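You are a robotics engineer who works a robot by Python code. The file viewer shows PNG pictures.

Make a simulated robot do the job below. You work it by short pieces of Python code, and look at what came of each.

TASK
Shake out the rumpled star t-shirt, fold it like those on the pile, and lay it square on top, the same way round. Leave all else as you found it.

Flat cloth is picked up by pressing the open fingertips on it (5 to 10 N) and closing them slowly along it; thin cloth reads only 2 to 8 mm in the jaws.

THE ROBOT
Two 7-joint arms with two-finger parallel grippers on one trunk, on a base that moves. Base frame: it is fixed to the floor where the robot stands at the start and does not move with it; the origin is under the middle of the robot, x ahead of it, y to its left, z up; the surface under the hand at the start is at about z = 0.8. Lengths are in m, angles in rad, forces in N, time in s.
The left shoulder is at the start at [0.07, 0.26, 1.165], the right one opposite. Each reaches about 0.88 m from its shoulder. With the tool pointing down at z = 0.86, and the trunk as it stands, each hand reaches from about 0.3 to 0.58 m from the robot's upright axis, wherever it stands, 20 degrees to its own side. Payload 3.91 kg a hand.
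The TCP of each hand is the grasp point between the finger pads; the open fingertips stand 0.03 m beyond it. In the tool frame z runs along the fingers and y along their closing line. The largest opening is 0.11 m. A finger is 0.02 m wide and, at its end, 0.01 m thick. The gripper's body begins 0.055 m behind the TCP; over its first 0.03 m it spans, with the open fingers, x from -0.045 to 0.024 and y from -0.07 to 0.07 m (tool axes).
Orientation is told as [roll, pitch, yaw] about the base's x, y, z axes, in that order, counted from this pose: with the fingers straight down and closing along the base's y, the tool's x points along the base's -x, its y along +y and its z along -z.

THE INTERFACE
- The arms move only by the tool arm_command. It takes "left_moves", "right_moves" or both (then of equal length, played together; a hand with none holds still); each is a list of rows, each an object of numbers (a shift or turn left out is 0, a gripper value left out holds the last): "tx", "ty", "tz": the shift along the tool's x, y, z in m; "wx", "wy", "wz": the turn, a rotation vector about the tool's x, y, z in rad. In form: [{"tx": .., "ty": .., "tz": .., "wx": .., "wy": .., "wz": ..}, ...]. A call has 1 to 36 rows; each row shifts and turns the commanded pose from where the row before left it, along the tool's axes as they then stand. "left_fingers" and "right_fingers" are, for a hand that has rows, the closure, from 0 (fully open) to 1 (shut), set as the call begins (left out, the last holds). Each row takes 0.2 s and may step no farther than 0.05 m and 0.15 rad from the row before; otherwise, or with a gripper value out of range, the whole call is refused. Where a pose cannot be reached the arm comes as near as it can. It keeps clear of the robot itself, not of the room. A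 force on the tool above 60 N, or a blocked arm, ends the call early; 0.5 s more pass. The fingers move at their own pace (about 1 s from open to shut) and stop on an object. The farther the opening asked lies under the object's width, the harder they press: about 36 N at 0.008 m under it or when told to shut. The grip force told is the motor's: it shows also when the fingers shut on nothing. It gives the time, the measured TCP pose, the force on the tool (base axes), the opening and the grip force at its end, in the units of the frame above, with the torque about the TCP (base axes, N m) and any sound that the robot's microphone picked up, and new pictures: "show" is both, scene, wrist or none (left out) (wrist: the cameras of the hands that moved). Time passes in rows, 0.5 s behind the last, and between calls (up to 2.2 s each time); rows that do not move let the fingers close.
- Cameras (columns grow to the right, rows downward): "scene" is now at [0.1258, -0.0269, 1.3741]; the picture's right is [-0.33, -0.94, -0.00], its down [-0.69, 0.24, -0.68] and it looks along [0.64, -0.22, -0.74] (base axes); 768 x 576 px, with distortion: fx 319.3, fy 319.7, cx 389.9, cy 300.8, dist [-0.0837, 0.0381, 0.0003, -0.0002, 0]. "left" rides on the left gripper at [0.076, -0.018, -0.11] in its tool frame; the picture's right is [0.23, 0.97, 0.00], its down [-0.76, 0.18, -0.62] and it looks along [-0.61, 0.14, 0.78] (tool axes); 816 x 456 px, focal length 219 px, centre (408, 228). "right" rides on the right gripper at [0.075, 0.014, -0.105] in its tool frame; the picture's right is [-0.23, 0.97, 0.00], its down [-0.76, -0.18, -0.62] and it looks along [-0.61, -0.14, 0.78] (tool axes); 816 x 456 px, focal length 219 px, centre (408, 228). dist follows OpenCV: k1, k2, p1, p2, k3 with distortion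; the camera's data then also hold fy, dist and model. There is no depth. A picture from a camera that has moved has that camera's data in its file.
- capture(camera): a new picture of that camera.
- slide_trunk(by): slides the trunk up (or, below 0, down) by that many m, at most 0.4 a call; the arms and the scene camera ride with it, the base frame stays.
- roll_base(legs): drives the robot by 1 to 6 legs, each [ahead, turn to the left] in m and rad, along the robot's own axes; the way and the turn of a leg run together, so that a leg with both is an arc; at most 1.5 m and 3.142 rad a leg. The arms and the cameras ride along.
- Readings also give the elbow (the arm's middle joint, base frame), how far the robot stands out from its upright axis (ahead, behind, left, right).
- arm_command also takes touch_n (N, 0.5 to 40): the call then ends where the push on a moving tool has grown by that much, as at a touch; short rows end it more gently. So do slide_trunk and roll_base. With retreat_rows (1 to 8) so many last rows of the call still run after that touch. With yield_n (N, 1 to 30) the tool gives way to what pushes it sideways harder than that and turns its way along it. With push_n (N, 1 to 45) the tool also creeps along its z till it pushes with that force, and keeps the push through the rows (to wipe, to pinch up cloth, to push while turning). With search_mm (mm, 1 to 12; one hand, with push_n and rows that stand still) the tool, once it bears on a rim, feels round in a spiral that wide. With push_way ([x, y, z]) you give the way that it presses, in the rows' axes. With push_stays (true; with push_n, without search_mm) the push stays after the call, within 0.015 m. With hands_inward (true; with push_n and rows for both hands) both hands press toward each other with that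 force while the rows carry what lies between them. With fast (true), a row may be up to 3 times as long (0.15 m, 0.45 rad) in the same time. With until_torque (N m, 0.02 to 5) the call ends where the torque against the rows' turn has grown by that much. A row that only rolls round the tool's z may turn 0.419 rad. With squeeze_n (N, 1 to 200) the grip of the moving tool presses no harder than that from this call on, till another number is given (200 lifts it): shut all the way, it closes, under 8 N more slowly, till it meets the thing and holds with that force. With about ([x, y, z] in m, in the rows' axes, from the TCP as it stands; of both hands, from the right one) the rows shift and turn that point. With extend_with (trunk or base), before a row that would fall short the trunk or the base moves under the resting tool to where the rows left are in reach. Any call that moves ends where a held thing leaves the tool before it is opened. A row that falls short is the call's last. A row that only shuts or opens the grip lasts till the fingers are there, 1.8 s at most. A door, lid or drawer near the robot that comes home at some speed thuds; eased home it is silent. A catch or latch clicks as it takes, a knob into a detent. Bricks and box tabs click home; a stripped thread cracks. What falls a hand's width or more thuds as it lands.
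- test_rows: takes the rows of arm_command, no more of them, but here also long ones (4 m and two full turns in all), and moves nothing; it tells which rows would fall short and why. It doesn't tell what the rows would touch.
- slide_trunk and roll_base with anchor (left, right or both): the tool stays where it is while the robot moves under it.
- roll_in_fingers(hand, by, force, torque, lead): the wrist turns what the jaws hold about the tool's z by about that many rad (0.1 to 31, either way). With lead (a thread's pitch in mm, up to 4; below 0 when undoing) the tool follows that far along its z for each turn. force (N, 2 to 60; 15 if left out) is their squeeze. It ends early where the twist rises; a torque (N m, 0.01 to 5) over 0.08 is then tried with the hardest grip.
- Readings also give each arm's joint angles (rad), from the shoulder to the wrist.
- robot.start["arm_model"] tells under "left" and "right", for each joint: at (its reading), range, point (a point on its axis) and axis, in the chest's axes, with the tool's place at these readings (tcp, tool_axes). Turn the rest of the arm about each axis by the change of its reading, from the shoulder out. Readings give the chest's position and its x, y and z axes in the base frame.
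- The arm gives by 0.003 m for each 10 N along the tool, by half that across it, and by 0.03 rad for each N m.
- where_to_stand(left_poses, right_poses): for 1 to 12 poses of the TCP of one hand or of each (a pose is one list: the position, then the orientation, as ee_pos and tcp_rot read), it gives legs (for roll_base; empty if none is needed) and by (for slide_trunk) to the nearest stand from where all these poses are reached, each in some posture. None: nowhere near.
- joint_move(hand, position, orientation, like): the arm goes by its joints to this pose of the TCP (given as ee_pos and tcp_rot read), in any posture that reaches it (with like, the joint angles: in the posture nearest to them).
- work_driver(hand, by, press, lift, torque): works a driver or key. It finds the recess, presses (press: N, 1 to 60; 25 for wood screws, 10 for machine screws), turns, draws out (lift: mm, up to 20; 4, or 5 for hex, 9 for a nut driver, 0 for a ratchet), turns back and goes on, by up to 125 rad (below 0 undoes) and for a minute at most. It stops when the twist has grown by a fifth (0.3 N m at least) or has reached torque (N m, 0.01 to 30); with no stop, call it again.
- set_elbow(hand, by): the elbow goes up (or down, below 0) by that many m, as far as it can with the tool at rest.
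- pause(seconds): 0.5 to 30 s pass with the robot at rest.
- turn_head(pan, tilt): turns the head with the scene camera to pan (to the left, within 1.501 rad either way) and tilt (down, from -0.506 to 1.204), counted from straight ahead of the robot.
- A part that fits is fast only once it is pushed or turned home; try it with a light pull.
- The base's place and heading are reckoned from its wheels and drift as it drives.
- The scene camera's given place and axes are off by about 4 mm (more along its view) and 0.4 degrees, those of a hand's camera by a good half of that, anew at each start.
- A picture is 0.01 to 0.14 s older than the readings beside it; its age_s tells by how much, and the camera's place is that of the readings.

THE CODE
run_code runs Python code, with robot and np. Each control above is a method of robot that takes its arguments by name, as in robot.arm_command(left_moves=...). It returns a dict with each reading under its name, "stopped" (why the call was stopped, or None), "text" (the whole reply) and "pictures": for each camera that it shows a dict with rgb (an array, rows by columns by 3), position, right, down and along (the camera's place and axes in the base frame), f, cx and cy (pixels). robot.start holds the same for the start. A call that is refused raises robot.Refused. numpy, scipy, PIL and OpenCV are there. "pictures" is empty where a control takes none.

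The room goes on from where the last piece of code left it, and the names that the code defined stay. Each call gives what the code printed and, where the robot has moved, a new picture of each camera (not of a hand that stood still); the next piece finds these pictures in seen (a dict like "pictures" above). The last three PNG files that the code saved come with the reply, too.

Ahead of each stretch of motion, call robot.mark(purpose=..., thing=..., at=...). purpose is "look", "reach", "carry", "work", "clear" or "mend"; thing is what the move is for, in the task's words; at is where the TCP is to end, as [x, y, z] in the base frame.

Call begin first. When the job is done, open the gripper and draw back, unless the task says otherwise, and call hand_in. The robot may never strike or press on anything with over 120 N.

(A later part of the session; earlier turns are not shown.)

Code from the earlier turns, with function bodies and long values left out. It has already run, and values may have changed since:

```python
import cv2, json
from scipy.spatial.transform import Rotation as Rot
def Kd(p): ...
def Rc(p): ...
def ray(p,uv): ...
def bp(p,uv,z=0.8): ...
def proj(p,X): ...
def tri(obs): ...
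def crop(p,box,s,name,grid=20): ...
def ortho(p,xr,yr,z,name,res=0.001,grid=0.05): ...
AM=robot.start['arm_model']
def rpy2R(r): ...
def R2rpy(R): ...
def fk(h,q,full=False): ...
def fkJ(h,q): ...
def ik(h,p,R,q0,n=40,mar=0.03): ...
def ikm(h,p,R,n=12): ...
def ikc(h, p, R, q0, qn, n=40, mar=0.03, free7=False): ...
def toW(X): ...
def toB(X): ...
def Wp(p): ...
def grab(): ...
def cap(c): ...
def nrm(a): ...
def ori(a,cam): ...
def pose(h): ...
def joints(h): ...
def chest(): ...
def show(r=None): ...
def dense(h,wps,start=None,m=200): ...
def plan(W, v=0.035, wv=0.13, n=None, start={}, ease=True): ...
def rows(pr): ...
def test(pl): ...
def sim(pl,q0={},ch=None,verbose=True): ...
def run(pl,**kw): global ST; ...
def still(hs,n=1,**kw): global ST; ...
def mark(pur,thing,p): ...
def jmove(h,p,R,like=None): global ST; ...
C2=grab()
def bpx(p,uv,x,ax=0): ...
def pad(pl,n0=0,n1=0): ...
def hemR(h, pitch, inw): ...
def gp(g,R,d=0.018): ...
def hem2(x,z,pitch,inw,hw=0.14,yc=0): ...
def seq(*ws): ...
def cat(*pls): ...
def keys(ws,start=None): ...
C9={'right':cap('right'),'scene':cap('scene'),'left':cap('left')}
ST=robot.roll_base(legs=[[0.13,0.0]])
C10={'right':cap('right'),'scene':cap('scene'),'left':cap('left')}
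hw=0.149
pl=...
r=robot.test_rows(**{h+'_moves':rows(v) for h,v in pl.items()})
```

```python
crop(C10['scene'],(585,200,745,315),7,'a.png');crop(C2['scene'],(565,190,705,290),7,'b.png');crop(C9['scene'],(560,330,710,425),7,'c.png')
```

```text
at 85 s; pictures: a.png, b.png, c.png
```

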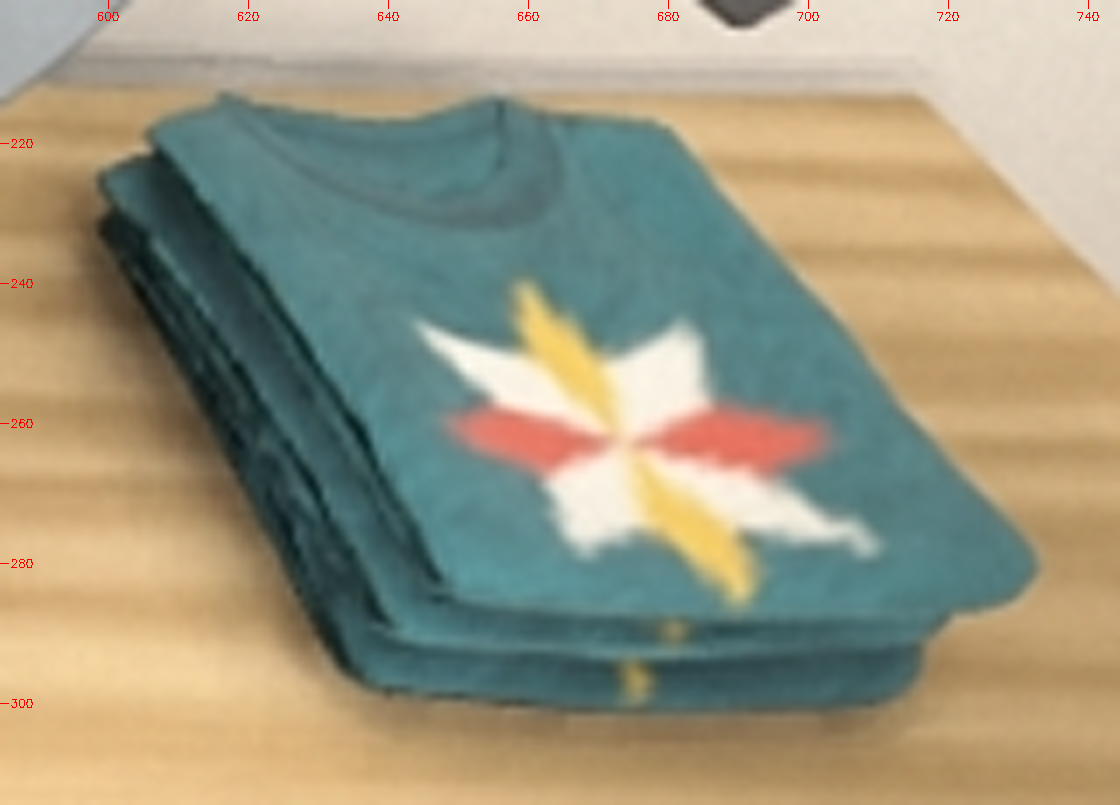

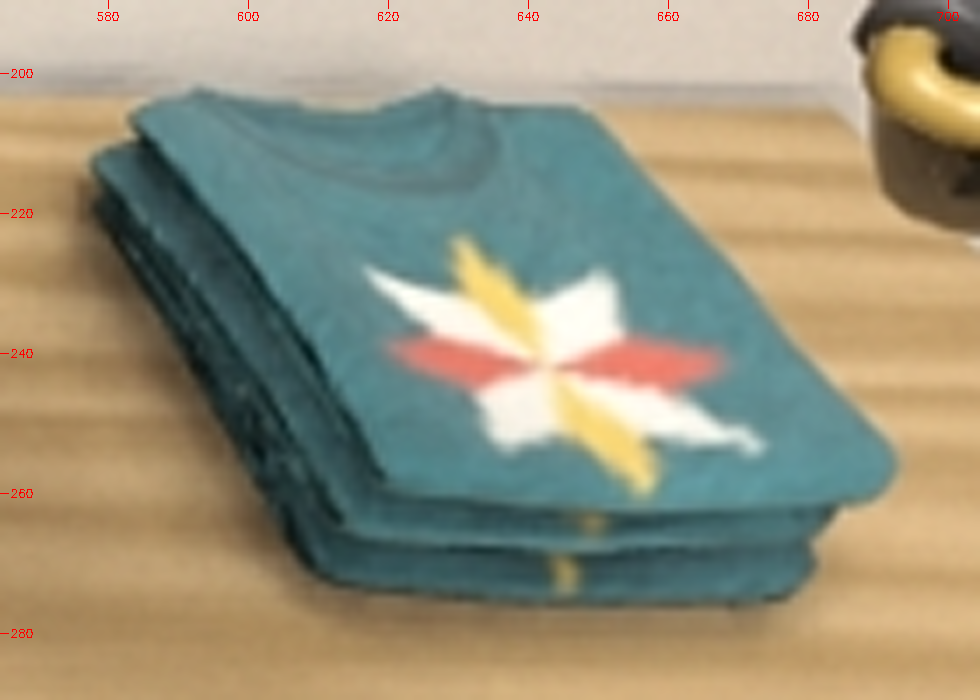

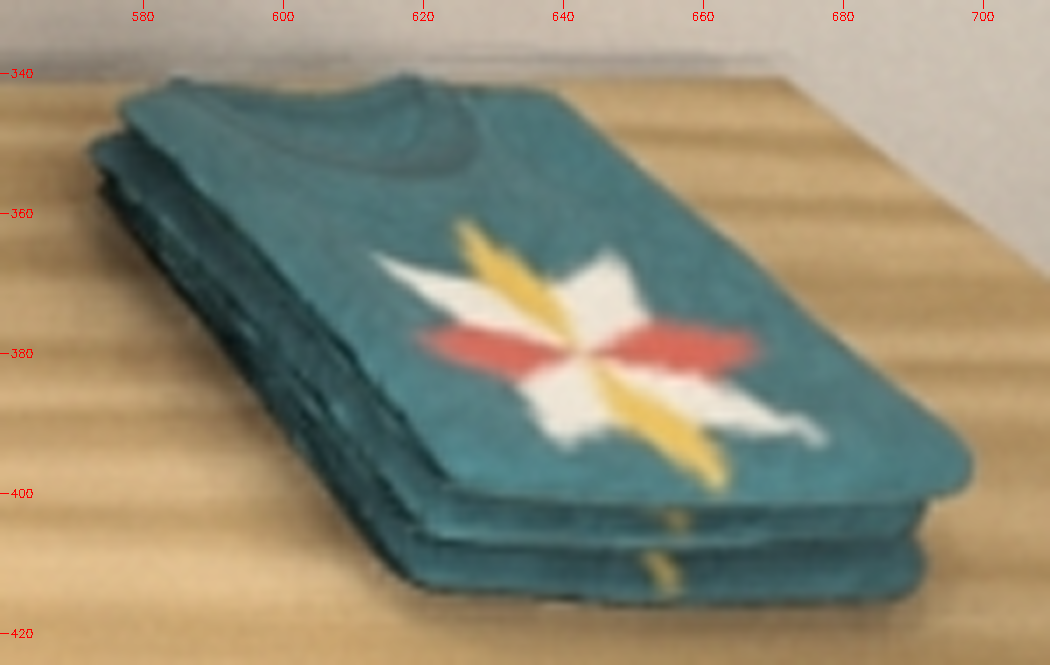

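```python
A_,B_,C_=C10['scene'],C2['scene'],C9['scene']
pts={'star':[(673.5,262.5),(642.5,242),(643,379.5)],'collarL':[(616.5,213),(593,202),(585,340.5)],'collarR':[(656,213.5),(627,202),(618,340)],'farL':[(605.5,218.5),(583,207),(576.5,345)],'farR':[(680,217.5),(648,205),(639,343)],'nearL':[(648,284),(619.5,258.5),(624,398.5)],'nearR':[(733,280.5),(693,256),(698.5,396)],'ytip':[(690,285.5),(657,260),(662.5,399.5)],'tabcorner':[(715.5,213),(682.5,204.5),(671.5,340.5)],'botL':[(637,298),(611,272),(620,413)]}
for k,v in pts.items(): print(k,tri([(A_,v[0]),(B_,v[1]),(C_,v[2])]))
ortho(A_,(0.53,0.86),(-0.78,-0.45),0.865,'a.png',res=0.0004,grid=0.02)
```

```text
star (array([ 0.732, -0.647,  0.849]), [array([ 0.4, -0.5]), array([ 0.4, -0.2]), array([-0.5,  0.7])])
collarL (array([ 0.901, -0.585,  0.851]), [array([ 0.3, -0.4]), array([ 0.2, -0.1]), array([-0.3,  0.5])])
collarR (array([ 0.882, -0.671,  0.866]), [array([ 0.2, -0.3]), array([ 0.7, -0.1]), array([-0.6,  0.4])])
farL (array([ 0.889, -0.554,  0.843]), [array([ 0.2, -0.4]), array([ 0.3, -0.3]), array([-0.2,  0.7])])
farR (array([ 0.864, -0.721,  0.868]), [array([ 0.3, -0.3]), array([0.8, 0.1]), array([-0.9,  0.1])])
nearL (array([ 0.665, -0.551,  0.853]), [array([ 0.5, -0.4]), array([ 0.2, -0. ]), array([-0.4,  0.5])])
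nearR (array([ 0.672, -0.737,  0.856]), [array([0.1, 0.1]), array([0. , 0.4]), array([-0.2, -0.5])])
ytip (array([ 0.664, -0.646,  0.85 ]), [array([ 0.7, -0.4]), array([-0.1,  0.1]), array([-0.3,  0.3])])
tabcorner (array([ 0.964, -0.929,  0.803]), [array([ 0.6, -0.4]), array([0.7, 0.2]), array([-1. ,  0.2])])
botL (array([ 0.656, -0.548,  0.816]), [array([ 0.8, -0.5]), array([0.6, 0.2]), array([-1.2,  0.3])])
at 85 s; pictures: a.png
```

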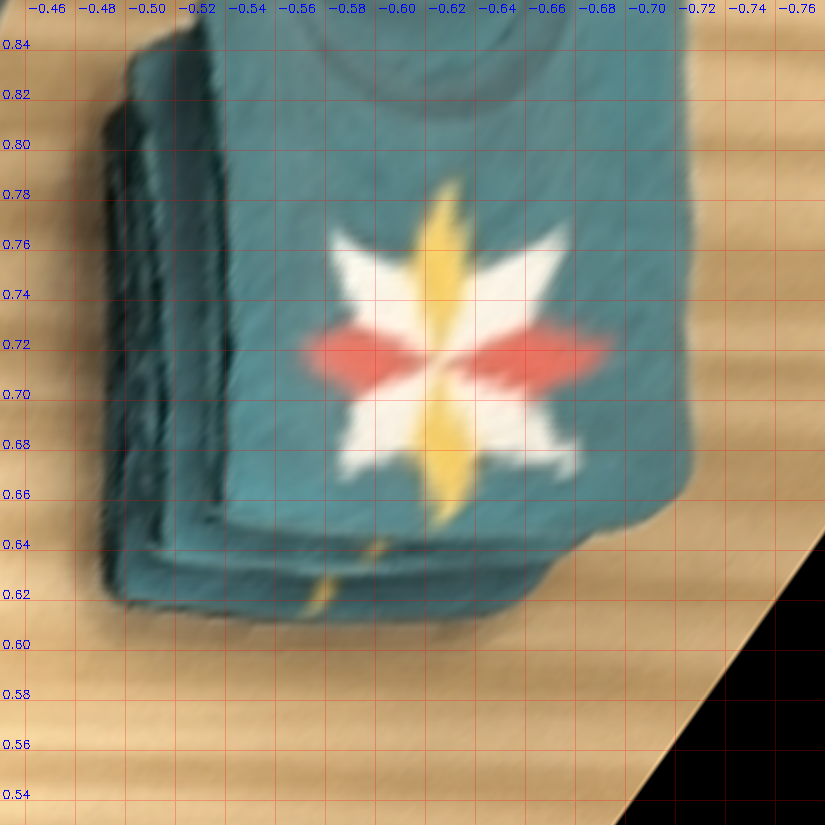

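```python
def Rz(a): return Rot.from_euler('z',a).as_matrix()
def Rx(a): return Rot.from_euler('x',a).as_matrix()
def Ry(a): return Rot.from_euler('y',a).as_matrix()
def FR(pitch=0,yaw=0,roll=0):
    # camera on the far side, closing along y; pitch leans the fingers forward, roll leans them to +y
    return Rz(yaw)@Rx(roll)@Ry(-pitch)@ori([0,0,-1],[1,0,0])
def tp(tip,R): return (np.array(tip,float)-0.03*R[:,2],R)
def clear(qs,ch):
    c,cR=ch;L={}
    for h in qs:
        p,R,J,pts=fkJ(h,qs[h]);P_=np.array([pts[1],pts[3],pts[4],pts[5],p])
        L[h]=np.concatenate([np.linspace(P_[i],P_[i+1],8) for i in range(4)])
    return np.linalg.norm(L['left'][:,None]-L['right'][None],axis=2).min()
qn=np.array([1.8,0.2,-2.1,1.6,-0.8,0,-0.3])
for bx,ph in [(0.175,-0.15),(0.175,-0.2),(0.175,-0.26),(0.19,-0.22)]:
    ch=(np.array([bx,-0.005,1.165]),Rz(ph));out=[]
    for (a,b) in [((0.88,-0.145,0.8),(0.54,-0.225,0.8)),((0.88,-0.09,0.86),(0.54,-0.11,0.89)),((0.88,-0.04,0.815),(0.53,0.01,0.815)),((0.88,-0.0,0.84),(0.53,0.05,0.84))]:
        qs={};es=[]
        for h,t,R in [('left',a,FR(0.5,0.06)),('right',b,FR(0,0.06))]:
            p,R=tp(t,R);q,e=ikc(h,ch[1].T@(p-ch[0]),ch[1].T@R,qn,qn,n=60);qs[h]=q;es.append(round(e*1000))
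        out.append((es,round(clear(qs,ch),2)))
    print(bx,ph,out,qs)
```

```text
0.175 -0.15 [([0, 0], np.float64(0.25)), ([0, 0], np.float64(0.2)), ([0, 0], np.float64(0.18)), ([0, 0], np.float64(0.17))] {'left': array([ 1.589,  0.127, -1.846,  1.23 , -1.193, -0.377, -0.265]), 'right': array([ 1.781, -0.356, -1.889,  1.766, -1.149,  0.119,  0.335])}
0.175 -0.2 [([0, 0], np.float64(0.24)), ([0, 0], np.float64(0.21)), ([0, 0], np.float64(0.18)), ([0, 0], np.float64(0.17))] {'left': array([ 1.609,  0.198, -1.876,  1.313, -1.196, -0.38 , -0.199]), 'right': array([ 1.628, -0.371, -1.733,  1.68 , -1.383,  0.033,  0.219])}
0.175 -0.26 [([0, 0], np.float64(0.24)), ([0, 0], np.float64(0.21)), ([0, 0], np.float64(0.19)), ([0, 11], np.float64(0.19))] {'left': array([ 1.629,  0.282, -1.908,  1.405, -1.201, -0.389, -0.129]), 'right': array([ 1.559, -0.371, -1.664,  1.655, -1.436, -0.022,  0.134])}
0.19 -0.22 [([0, 0], np.float64(0.24)), ([0, 0], np.float64(0.21)), ([0, 0], np.float64(0.19)), ([0, 4], np.float64(0.18))] {'left': array([ 1.637,  0.228, -1.92 ,  1.419, -1.202, -0.385, -0.099]), 'right': array([ 1.58 , -0.371, -1.684,  1.72 , -1.436, -0.01 ,  0.24 ])}
at 85 s; pictures: none, as the robot has not moved
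```

```python
def pre(pr,c1,dh):
    c0=chest()[0].copy();c0[2]=0
    return (c0+Rz(-dh)@(pr[0]-np.array([c1[0],c1[1],0])),Rz(-dh)@pr[1])
c1=(0.175,-0.003);dh=-0.15
hl=tp((0.872,-0.14,0.89),FR(0.5,0.06));hr=tp((0.54,-0.22,0.89),FR(0,0.06))
w1=hem2(0.885,0.832,0.3,0.35,0.151);w2=hem2(0.895,0.855,0.35,0.35,0.153);w3=hem2(0.87,0.91,0.4,0.3,0.15)
pl=pad(plan(seq(w1,w2,w3,{'left':pre(hl,c1,dh),'right':pre(hr,c1,dh)}),v=0.03,wv=0.13),2,0)
pl=cat(keys([{h:pose(h) for h in w1}]*2+[w1,w2]),plan(seq(w3,{'left':pre(hl,c1,dh),'right':pre(hr,c1,dh)}),v=0.035,wv=0.135,start=w2))
sim(pl)
r=robot.test_rows(**{h+'_moves':rows(v) for h,v in pl.items()});print(r['text'],len(pl['left'][0]))
if 'every row' in r['text']:
    mark('reach','right side of the t-shirt',hr[0])
    run(pl,left_fingers=0.62,right_fingers=0.62)
```

```text
left max err 0.0 at 18 end err 0.0 end q [ 1.65  -0.317 -1.911  0.67  -1.228 -0.14  -0.341] max dq 0.2
right max err 0.0 at 3 end err 0.0 end q [ 1.923  0.385 -1.98   2.3   -1.155  0.069  0.081] max dq 0.24
every row is in reach 19
t 89.6 stopped None
left [ 0.828 -0.034  0.916] z [ 0.465  0.099 -0.879] cam [0.859 0.187 0.476] F [-3.506  0.728  6.7  ] gap 0.0414 0.1 q [ 1.724 -0.346 -2.161  0.75  -1.114  0.072 -0.168]
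right [ 0.525 -0.159  0.919] z [ 0.004 -0.004 -1.   ] cam [0.977 0.213 0.003] F [ 0.73   0.328 -0.5  ] gap 0.0418 0.1 q [ 1.908  0.386 -1.957  2.3   -1.182  0.065  0.084]
chest [0.132 0.001 1.165]
["left joints allow a turn about the tool's z of: [1.396, -5.934]", "right joints allow a turn about the tool's z of: [2.793, -2.967]"]
at 90 s; pictures: scene, right, left
```

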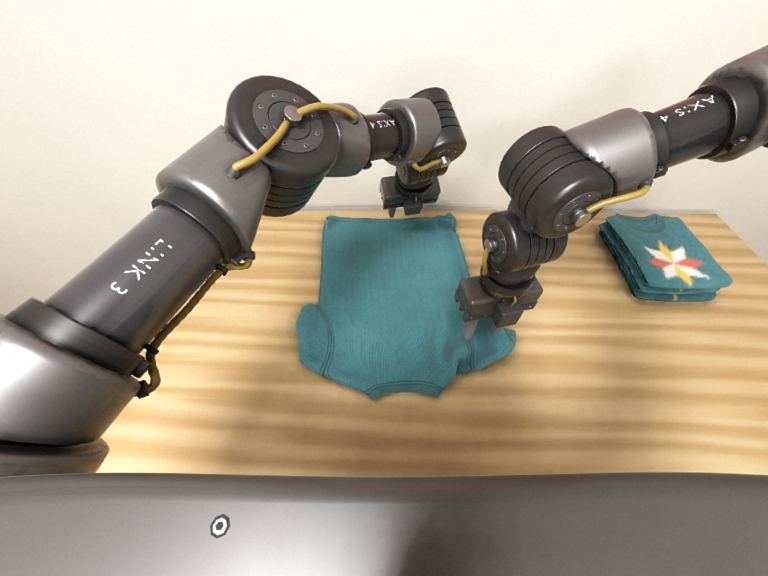

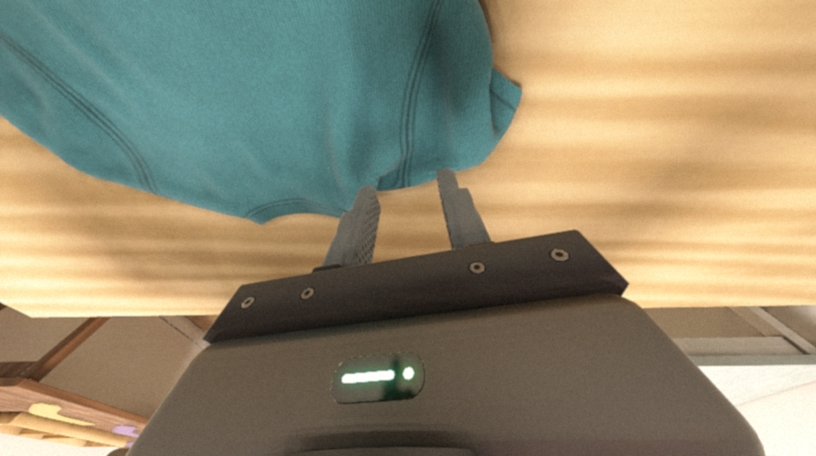

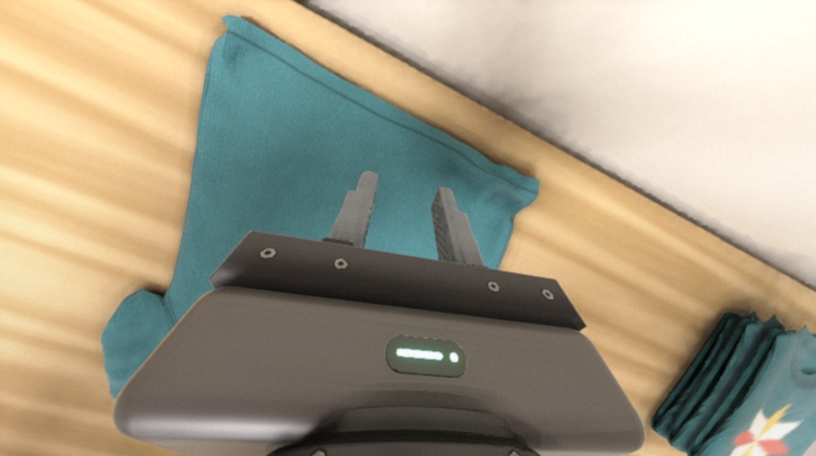

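```python
C12=grab()
ST=robot.roll_base(legs=[[0.045,-0.15]]);show()
C13={k:cap(k) for k in ['scene','left','right']}
ortho(C12['scene'],(0.4,0.97),(-0.32,0.28),0.805,'a.png',res=0.0007)
ortho(C13['left'],(0.76,0.96),(-0.24,0.04),0.805,'b.png',res=0.0003,grid=0.02)
ortho(C13['right'],(0.43,0.69),(-0.30,-0.02),0.808,'c.png',res=0.0003,grid=0.02)
```

```text
t 91.3 stopped None
left [ 0.859 -0.139  0.917] z [ 0.476  0.03  -0.879] cam [0.877 0.059 0.477] F [-3.487  1.175  6.7  ] gap 0.0414 0.1 q [ 1.724 -0.346 -2.161  0.752 -1.114  0.072 -0.168]
right [ 0.541 -0.218  0.919] z [ 0.002 -0.002 -1.   ] cam [0.998 0.057 0.002] F [ 0.497  0.114 -0.5  ] gap 0.0418 0.2 q [ 1.904  0.387 -1.957  2.299 -1.18   0.066  0.089]
chest [ 0.176 -0.002  1.165]
at 91 s; pictures: scene, right, left, a.png, b.png, c.png
```

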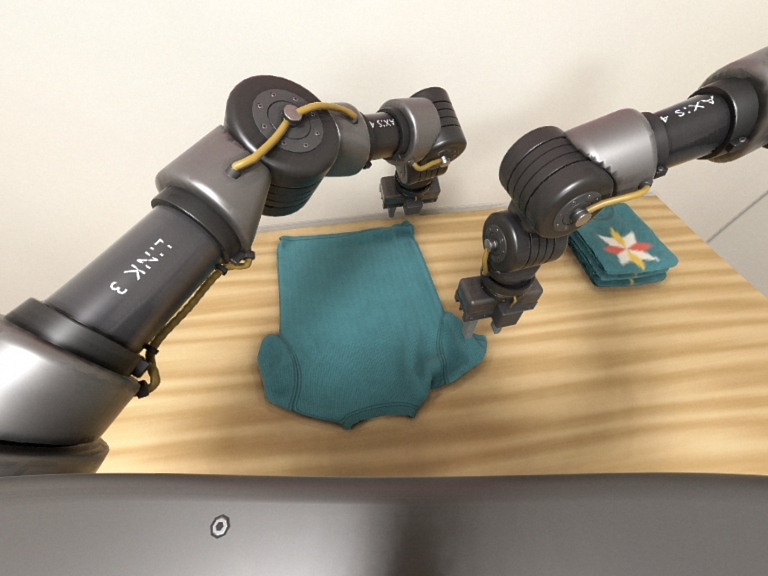

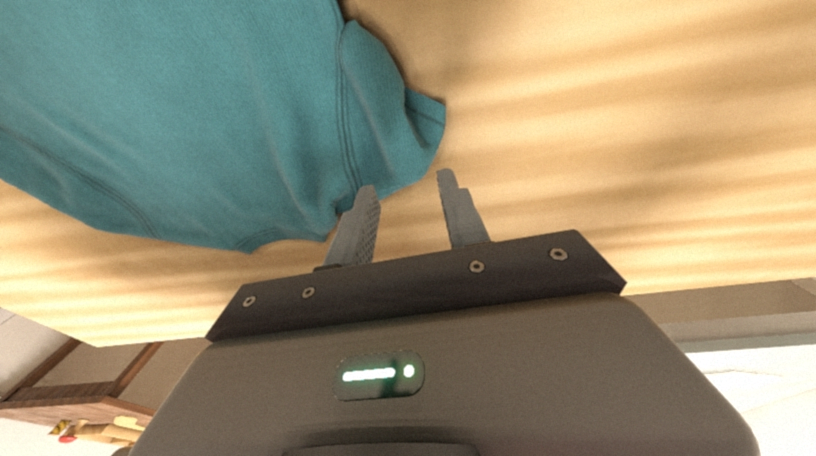

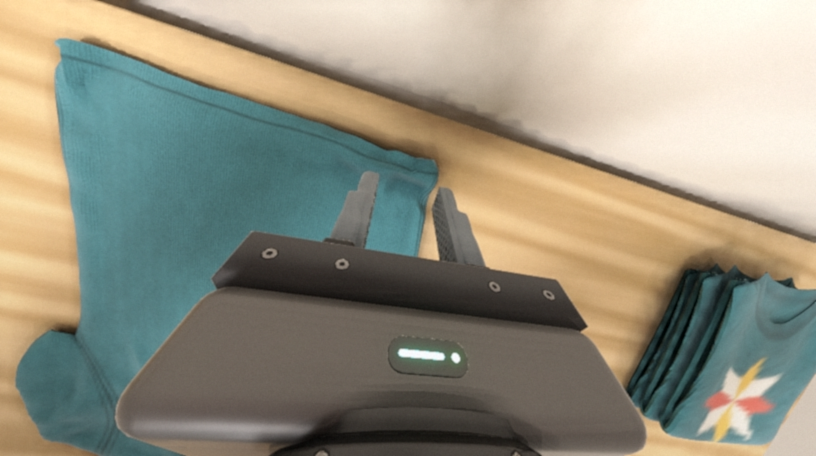

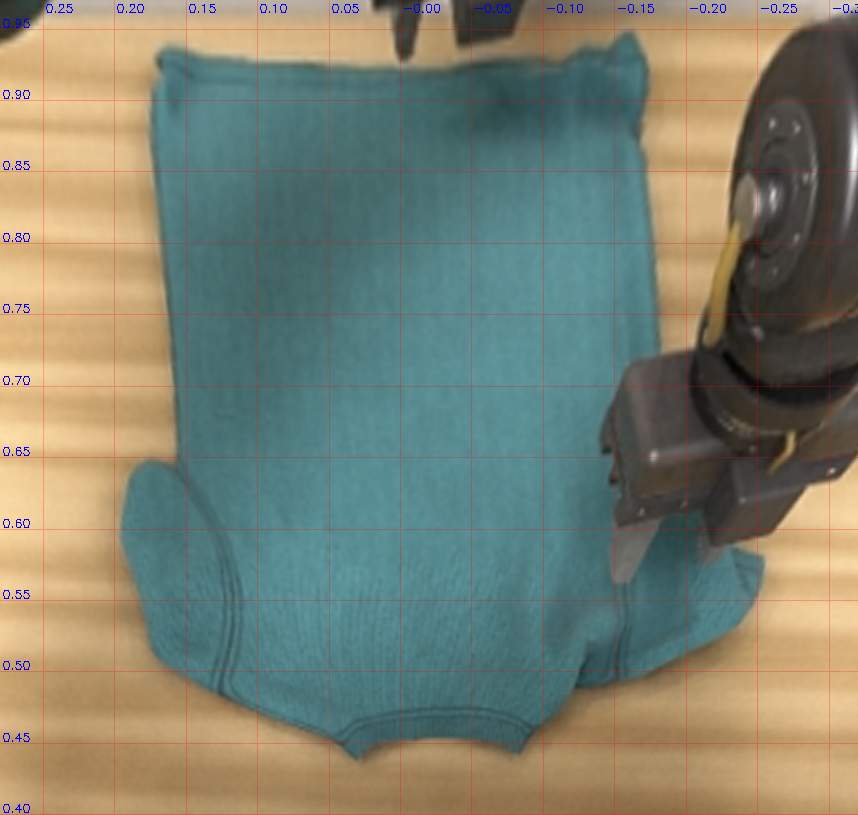

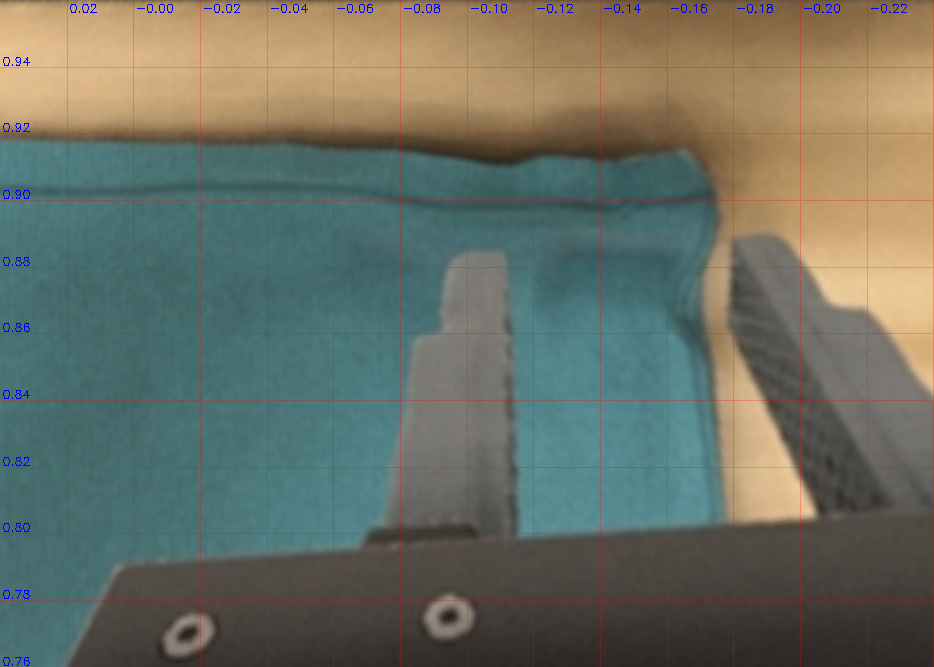

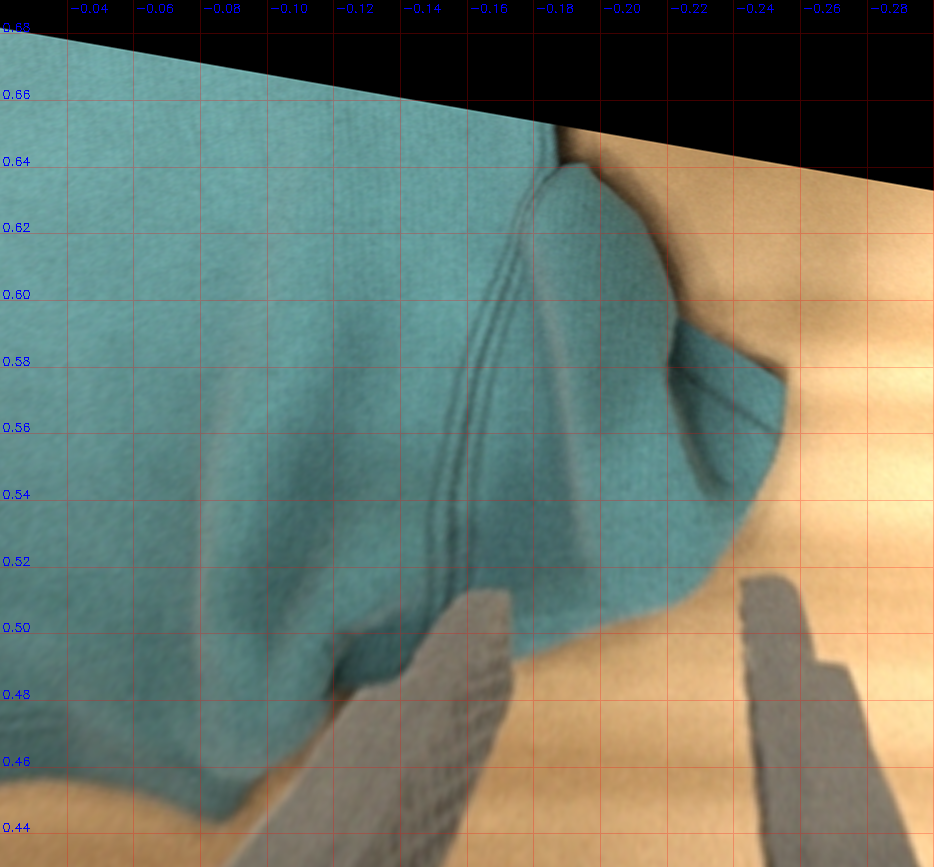

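```python
RF=FR(0.5,0.06);RN=FR(0,0.06)
pl=plan(seq({'left':tp((0.898,-0.166,0.84),RF),'right':tp((0.563,-0.249,0.835),RN)},{'left':tp((0.898,-0.167,0.814),RF),'right':tp((0.563,-0.250,0.809),RN)}),v=0.018);sim(pl)
r=robot.test_rows(**{h+'_moves':rows(v) for h,v in pl.items()});print(r['text'],len(pl['left'][0]))
if 'every row' in r['text']:
    mark('reach','right side of the t-shirt',pl['right'][0][-1])
    run(pl)
    still(['left','right'],1,push_n=5)
```

```text
left max err 0.002 at 2 end err 0.0 end q [ 1.185 -0.357 -0.76   0.421 -0.491 -1.185 -1.72 ] max dq 0.73
right max err 0.0 at 0 end err 0.0 end q [ 1.708  0.456 -2.032  2.142 -1.165 -0.105 -0.143] max dq 0.06
every row is in reach 8
t 95.6 stopped None
left [ 0.884 -0.169  0.84 ] z [ 0.479  0.029 -0.877] cam [0.876 0.052 0.48 ] F [-3.396  1.216  6.6  ] gap 0.0414 0.1 q [ 1.196 -0.36  -0.773  0.407 -0.515 -1.169 -1.689]
right [ 0.563 -0.251  0.839] z [ 0.    -0.002 -1.   ] cam [0.998 0.057 0.   ] F [ 0.478 -0.333 -0.1  ] gap 0.0418 0.1 q [ 1.719  0.449 -2.051  2.143 -1.15  -0.105 -0.136]
chest [ 0.176 -0.003  1.166]
["left joints allow a turn about the tool's z of: [1.396, -1.047]", "right joints allow a turn about the tool's z of: [3.142, -2.793]"]
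t 96.2 stopped None
left [ 0.884 -0.169  0.84 ] z [ 0.479  0.029 -0.877] cam [0.876 0.052 0.48 ] F [-3.396  1.216  6.7  ] gap 0.0414 0.1 q [ 1.196 -0.358 -0.773  0.407 -0.517 -1.169 -1.689]
right [ 0.563 -0.251  0.837] z [ 0.    -0.002 -1.   ] cam [0.998 0.057 0.   ] F [ 0.438 -0.242 -0.5  ] gap 0.0418 0.1 q [ 1.716  0.449 -2.051  2.142 -1.148 -0.108 -0.138]
chest [ 0.176 -0.003  1.166]
["left joints allow a turn about the tool's z of: [1.396, -1.222]", "right joints allow a turn about the tool's z of: [3.142, -2.793]"]
at 96 s; pictures: scene, right, left
```

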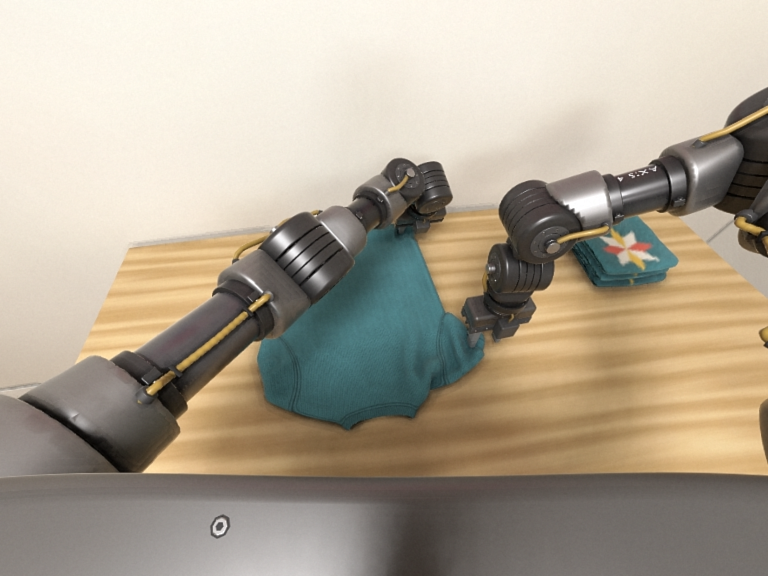

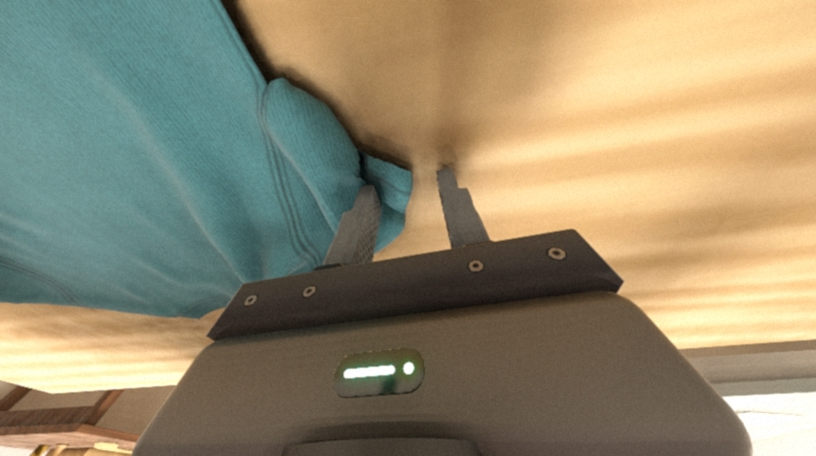

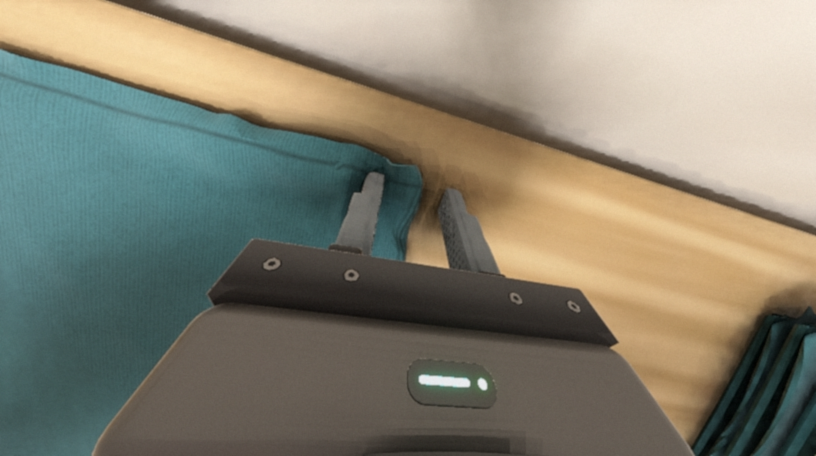

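```python
pl=plan({'left':[tp((0.898,-0.165,0.8035),RF)],'right':[tp((0.563,-0.253,0.7992),RN)]},n=4,ease=False);test(pl)
run(pl,touch_n=7)
```

```text
4 rows: every row is in reach
t 97.8 stopped stopped in row 4 (right hand): the force on the tool changed by as much as was asked; the commanded pose now lies on the row's line, as far along as the tool got
left [ 0.883 -0.166  0.835] z [ 0.479  0.031 -0.877] cam [0.876 0.052 0.48 ] F [ 0.082 -0.182  0.9  ] gap 0.0414 0.0 q [ 1.183 -0.351 -0.785  0.417 -0.518 -1.166 -1.681]
right [ 0.563 -0.251  0.834] z [ 0.005  0.005 -1.   ] cam [0.998 0.057 0.005] F [-0.05  -0.132  1.9  ] gap 0.0418 0.1 q [ 1.705  0.456 -2.051  2.14  -1.143 -0.12  -0.147]
chest [ 0.176 -0.003  1.166]
["left joints allow a turn about the tool's z of: [1.396, -1.222]", "right joints allow a turn about the tool's z of: [3.142, -2.793]", "stopped in row 4 (right hand): the force on the tool changed by as much as was asked; the commanded pose now lies on the row's line, as far along as the tool got"]
at 98 s; pictures: scene, right, left
```

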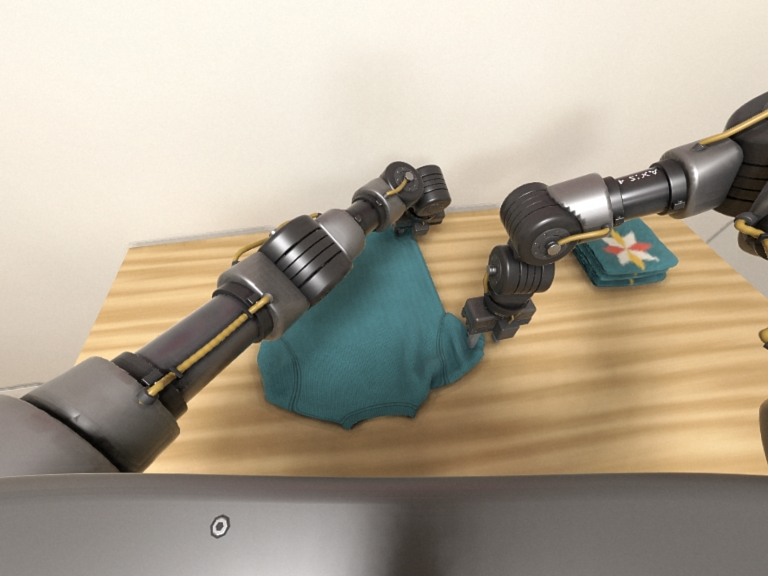

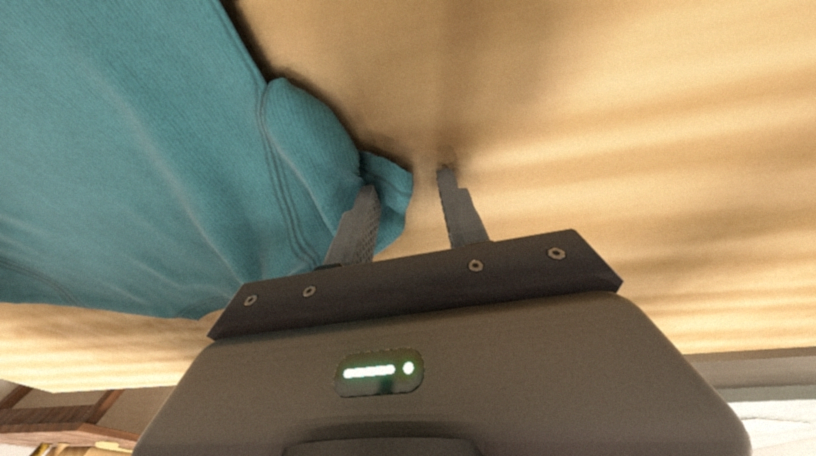

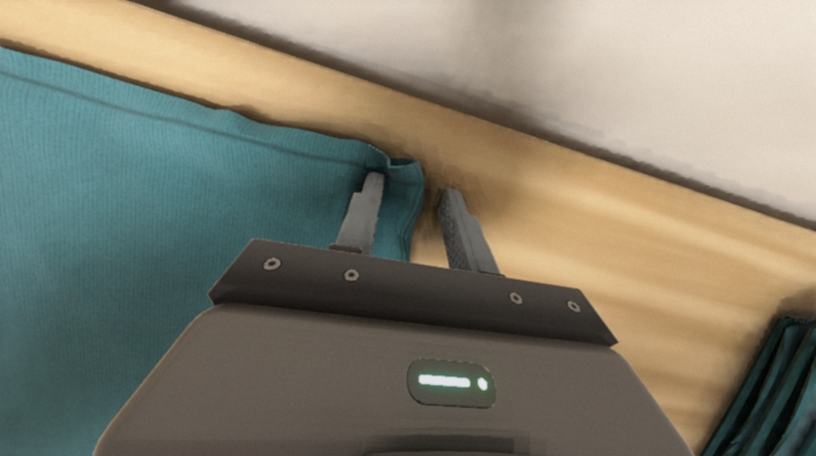

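```python
still(['left','right'],3,push_n=6)
pL,RL_=pose('left');pR,RR=pose('right')
pl=pad(plan({'left':[(pL+0.014*RL_[:,1]*np.sign(RL_[1,1]),RL_)],'right':[(pR+[0,0.003,0],RR)]},n=4,ease=False),0,3)
run(pl,push_n=6,left_fingers=1.0,right_fingers=1.0,squeeze_n=25)
```

```text
t 98.8 stopped None
left [ 0.884 -0.167  0.834] z [ 0.481  0.03  -0.876] cam [0.875 0.05  0.482] F [-1.149  0.361  5.9  ] gap 0.0414 0.2 q [ 1.19  -0.36  -0.787  0.391 -0.501 -1.15  -1.7  ]
right [ 0.563 -0.251  0.834] z [ 0.002  0.005 -1.   ] cam [0.998 0.064 0.002] F [ 0.438 -0.242  4.4  ] gap 0.0418 0.0 q [ 1.703  0.456 -2.051  2.133 -1.143 -0.115 -0.161]
chest [ 0.175 -0.003  1.166]
["left joints allow a turn about the tool's z of: [1.396, -1.047]", "right joints allow a turn about the tool's z of: [3.142, -2.793]"]
t 100.4 stopped None
left [ 0.884 -0.153  0.834] z [ 0.481  0.027 -0.876] cam [0.875 0.053 0.482] F [-1.281  0.411  7.4  ] gap 0.0027 36.2 q [ 1.154 -0.3   -0.784  0.515 -0.586 -1.199 -1.628]
right [ 0.562 -0.248  0.834] z [ 0.005  0.007 -1.   ] cam [0.998 0.064 0.005] F [-0.391  1.359  6.2  ] gap 0.003 34.6 q [ 1.7    0.45  -2.047  2.136 -1.143 -0.122 -0.15 ]
chest [ 0.175 -0.002  1.166]
["left joints allow a turn about the tool's z of: [1.571, -1.571]", "right joints allow a turn about the tool's z of: [3.142, -2.793]"]
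at 101 s; pictures: scene, right, left
```

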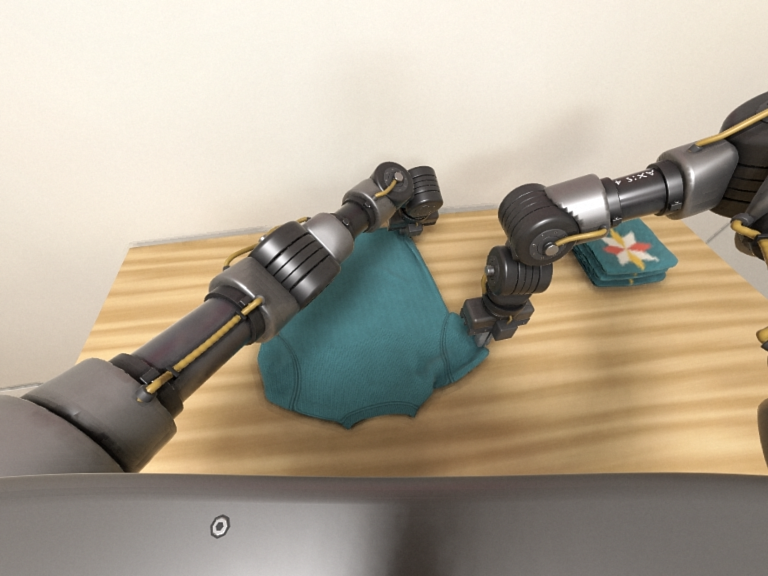

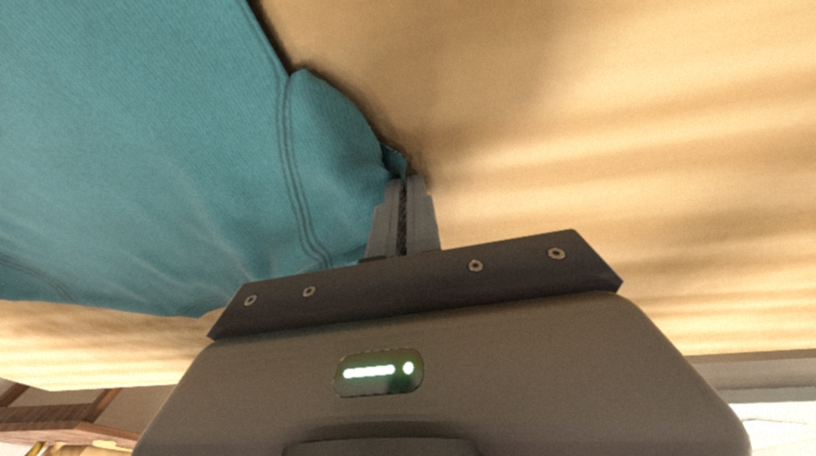

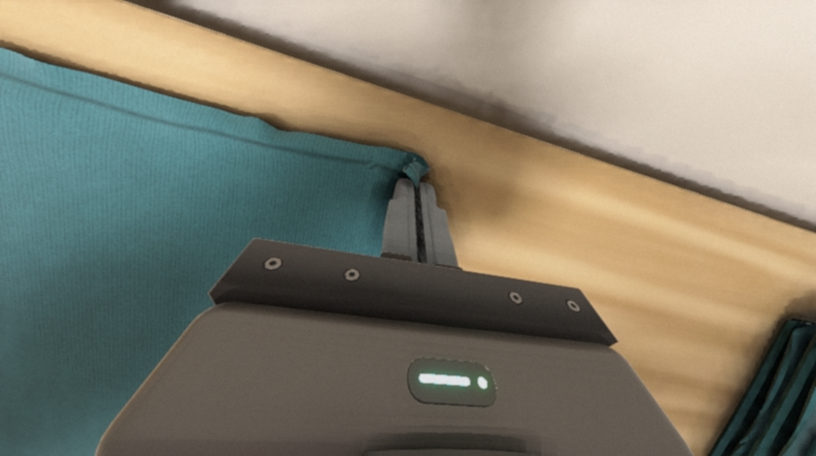

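```python
SO=np.array([0.453,-0.029,0]);SA=0.07
def SW(s,t,z): return SO+Rz(SA)@np.array([s,t,z])
def WS(p): return (np.array(p)-SO)@Rz(SA)
pL,RL_=pose('left');tipL=pL+0.03*RL_[:,2];pR,RR=pose('right');print(WS(tipL),WS(pR+0.03*RR[:,2]))
sL=WS(tipL)[0]
def st(l,r,Rl=None,Rr_=None): return {'left':tp(SW(*l),RF if Rl is None else Rl),'right':tp(SW(*r),RN if Rr_ is None else Rr_)}
pl=plan(seq(st((sL,-0.152,0.818),(0.105,-0.245,0.822)),st((sL,-0.14,0.84),(0.113,-0.213,0.90)),st((sL,-0.115,0.857),(0.115,-0.15,0.942))),v=0.02);sim(pl)
r=robot.test_rows(**{h+'_moves':rows(v) for h,v in pl.items()});print(r['text'],len(pl['left'][0]))
if 'every row' in r['text']:
    mark('work','fold the right side of the t-shirt in',pl['right'][0][-1])
    run(pl,squeeze_n=200)
```

```text
[ 0.436 -0.154  0.808] [ 0.094 -0.226  0.804]
left max err 0.0 at 0 end err 0.0 end q [ 1.148 -0.202 -0.634  0.754 -0.962 -1.381 -1.394] max dq 0.05
right max err 0.0 at 5 end err 0.0 end q [ 2.036  0.261 -1.938  2.129 -1.132  0.259  0.064] max dq 0.05
every row is in reach 12
t 103.3 stopped None
left [ 0.883 -0.114  0.88 ] z [ 0.473  0.027 -0.88 ] cam [0.879 0.053 0.474] F [-0.274 -0.123 -0.1  ] gap 0.0027 36.1 q [ 1.108 -0.202 -0.592  0.799 -0.876 -1.428 -1.499]
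right [ 0.58  -0.171  0.969] z [-0.005 -0.005 -1.   ] cam [ 0.998  0.055 -0.005] F [-0.05  -0.132  0.1  ] gap 0.003 34.7 q [ 1.967  0.274 -1.847  2.119 -1.237  0.246  0.058]
chest [ 0.176 -0.003  1.166]
["left joints allow a turn about the tool's z of: [2.967, -3.316]", "right joints allow a turn about the tool's z of: [2.967, -2.967]"]
at 103 s; pictures: scene, right, left
```

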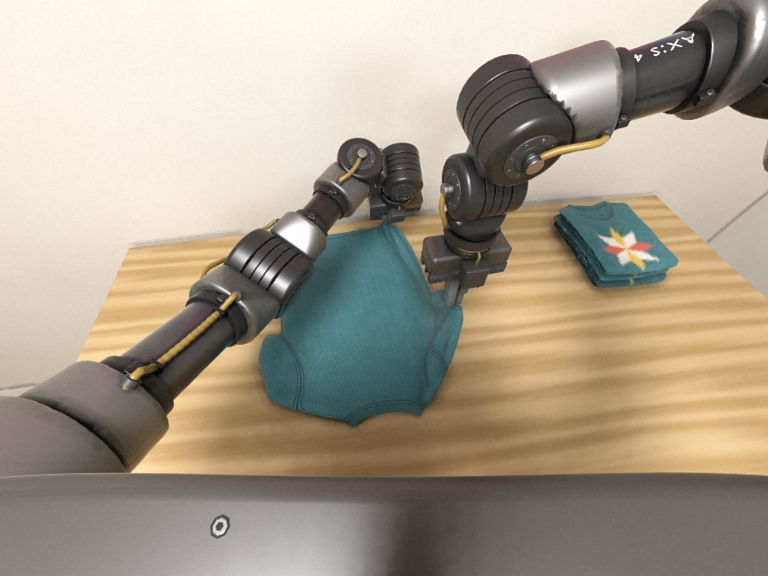

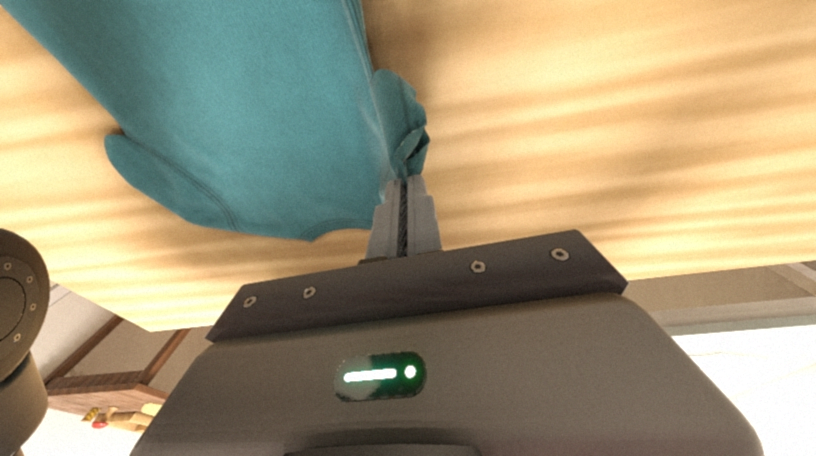

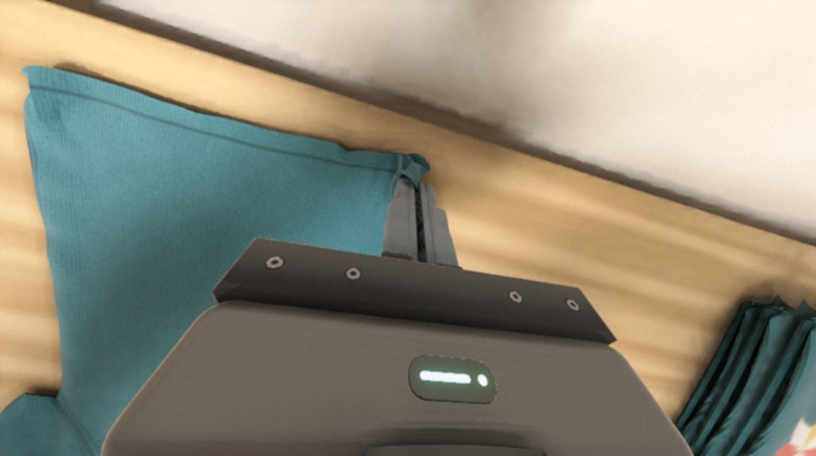

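```python
print(toW(ST['left_elbow']),toW(ST['right_elbow']))
pl=plan(seq(st((sL,-0.085,0.858),(0.116,-0.07,0.95)),st((sL,-0.058,0.845),(0.117,0.01,0.915)),st((sL,-0.04,0.825),(0.117,0.058,0.835))),v=0.022);qq=sim(pl);print(clear(qq,chest()))
c,cR=chest()
for h in qq: print(h,fkJ(h,qq[h])[3][3:6]@cR.T+c)
test(pl)
```

```text
[0.606 0.102 1.025] [ 0.539 -0.394  1.302]
left max err 0.0 at 12 end err 0.0 end q [ 0.922 -0.079 -0.444  1.089 -0.982 -1.54  -1.543] max dq 0.04
right max err 0.0 at 10 end err 0.0 end q [ 1.768 -0.309 -1.926  1.693 -1.136  0.137  0.22 ] max dq 0.05
0.11316053841098192
left [[ 0.591  0.155  0.961]
 [ 0.781  0.033  1.021]
 [ 0.785 -0.045  1.018]]
right [[ 0.571 -0.18   1.224]
 [ 0.555  0.034  1.132]
 [ 0.566  0.037  1.055]]
14 rows: every row is in reach
at 104 s; pictures: scene
```

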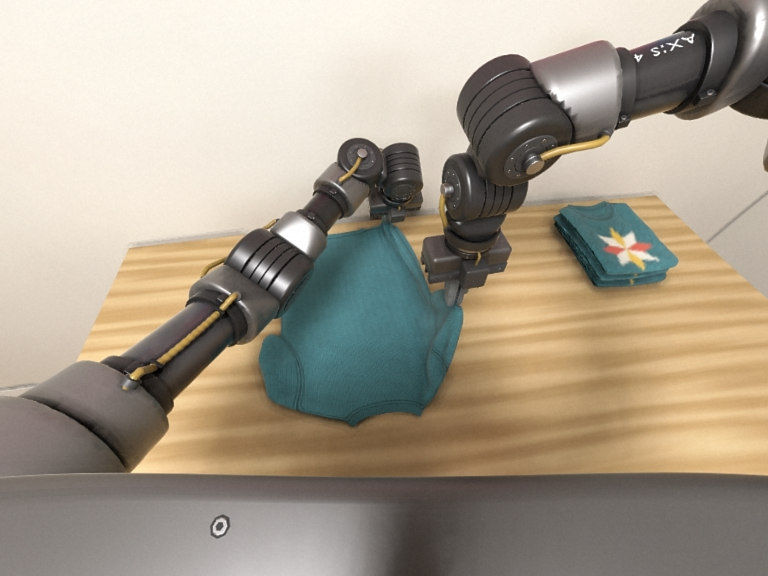

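```python
def selfmotion(h,q,p,R,sgn,n=70):
    c,cR=chest();p=cR.T@(p-c);R=cR.T@R;out=[];prev=None
    lo,hi=np.array(AM[h]['range']).T
    for i in range(n):
        a,b,J,pts=fkJ(h,q);nv=np.linalg.svd(J)[2][-1]
        if prev is None: nv*=sgn*np.sign(nv[2])
        elif nv@prev<0: nv=-nv
        prev=nv;q=q+0.06*nv
        for k in range(3):
            a,b,J,pts=fkJ(h,q);q=q+np.linalg.pinv(J)@np.r_[p-a,cv2.Rodrigues(R@b.T)[0].ravel()]
        out.append((q.copy(),pts[3]@cR.T+c,min((q-lo).min(),(hi-q).min())))
    return out
for q,e,m in selfmotion('left',joints('left'),*pose('left'),-1)[::4]: print(q,e,round(m,2))
```

```text
[ 1.122 -0.201 -0.606  0.78  -0.908 -1.408 -1.461] [0.608 0.102 1.03 ] 0.2
[ 1.18  -0.197 -0.684  0.711 -1.021 -1.318 -1.312] [0.615 0.1   1.049] 0.2
[ 1.24  -0.197 -0.793  0.648 -1.103 -1.204 -1.179] [0.62  0.097 1.068] 0.2
[ 1.298 -0.2   -0.925  0.596 -1.158 -1.072 -1.063] [0.623 0.093 1.086] 0.2
[ 1.351 -0.209 -1.07   0.557 -1.193 -0.93  -0.959] [0.623 0.087 1.101] 0.19
[ 1.399 -0.22  -1.224  0.533 -1.213 -0.783 -0.864] [0.623 0.081 1.114] 0.18
[ 1.442 -0.234 -1.382  0.523 -1.22  -0.635 -0.772] [0.621 0.075 1.126] 0.17
[ 1.481 -0.247 -1.542  0.529 -1.216 -0.488 -0.679] [0.62  0.07  1.135] 0.15
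[ 1.519 -0.26  -1.702  0.549 -1.2   -0.345 -0.583] [0.618 0.066 1.144] 0.14
[ 1.557 -0.272 -1.86   0.584 -1.169 -0.209 -0.482] [0.617 0.062 1.152] 0.13
[ 1.596 -0.285 -2.015  0.63  -1.123 -0.082 -0.375] [0.616 0.06  1.162] 0.12
[ 1.637 -0.301 -2.166  0.683 -1.059  0.033 -0.263] [0.614 0.057 1.172] 0.1
[ 1.678 -0.32  -2.312  0.739 -0.978  0.135 -0.145] [0.611 0.053 1.183] 0.08
[ 1.719 -0.345 -2.454  0.794 -0.881  0.223 -0.022] [0.608 0.048 1.194] 0.06
[ 1.758 -0.375 -2.592  0.845 -0.769  0.297  0.103] [0.602 0.041 1.205] -0.03
[ 1.792 -0.41  -2.726  0.89  -0.645  0.357  0.23 ] [0.596 0.033 1.213] -0.16
[ 1.819 -0.45  -2.859  0.926 -0.512  0.403  0.358] [0.589 0.024 1.22 ] -0.29
[ 1.839 -0.492 -2.991  0.955 -0.372  0.436  0.486] [0.581 0.015 1.224] -0.43
at 104 s; pictures: none, as the robot has not moved
```

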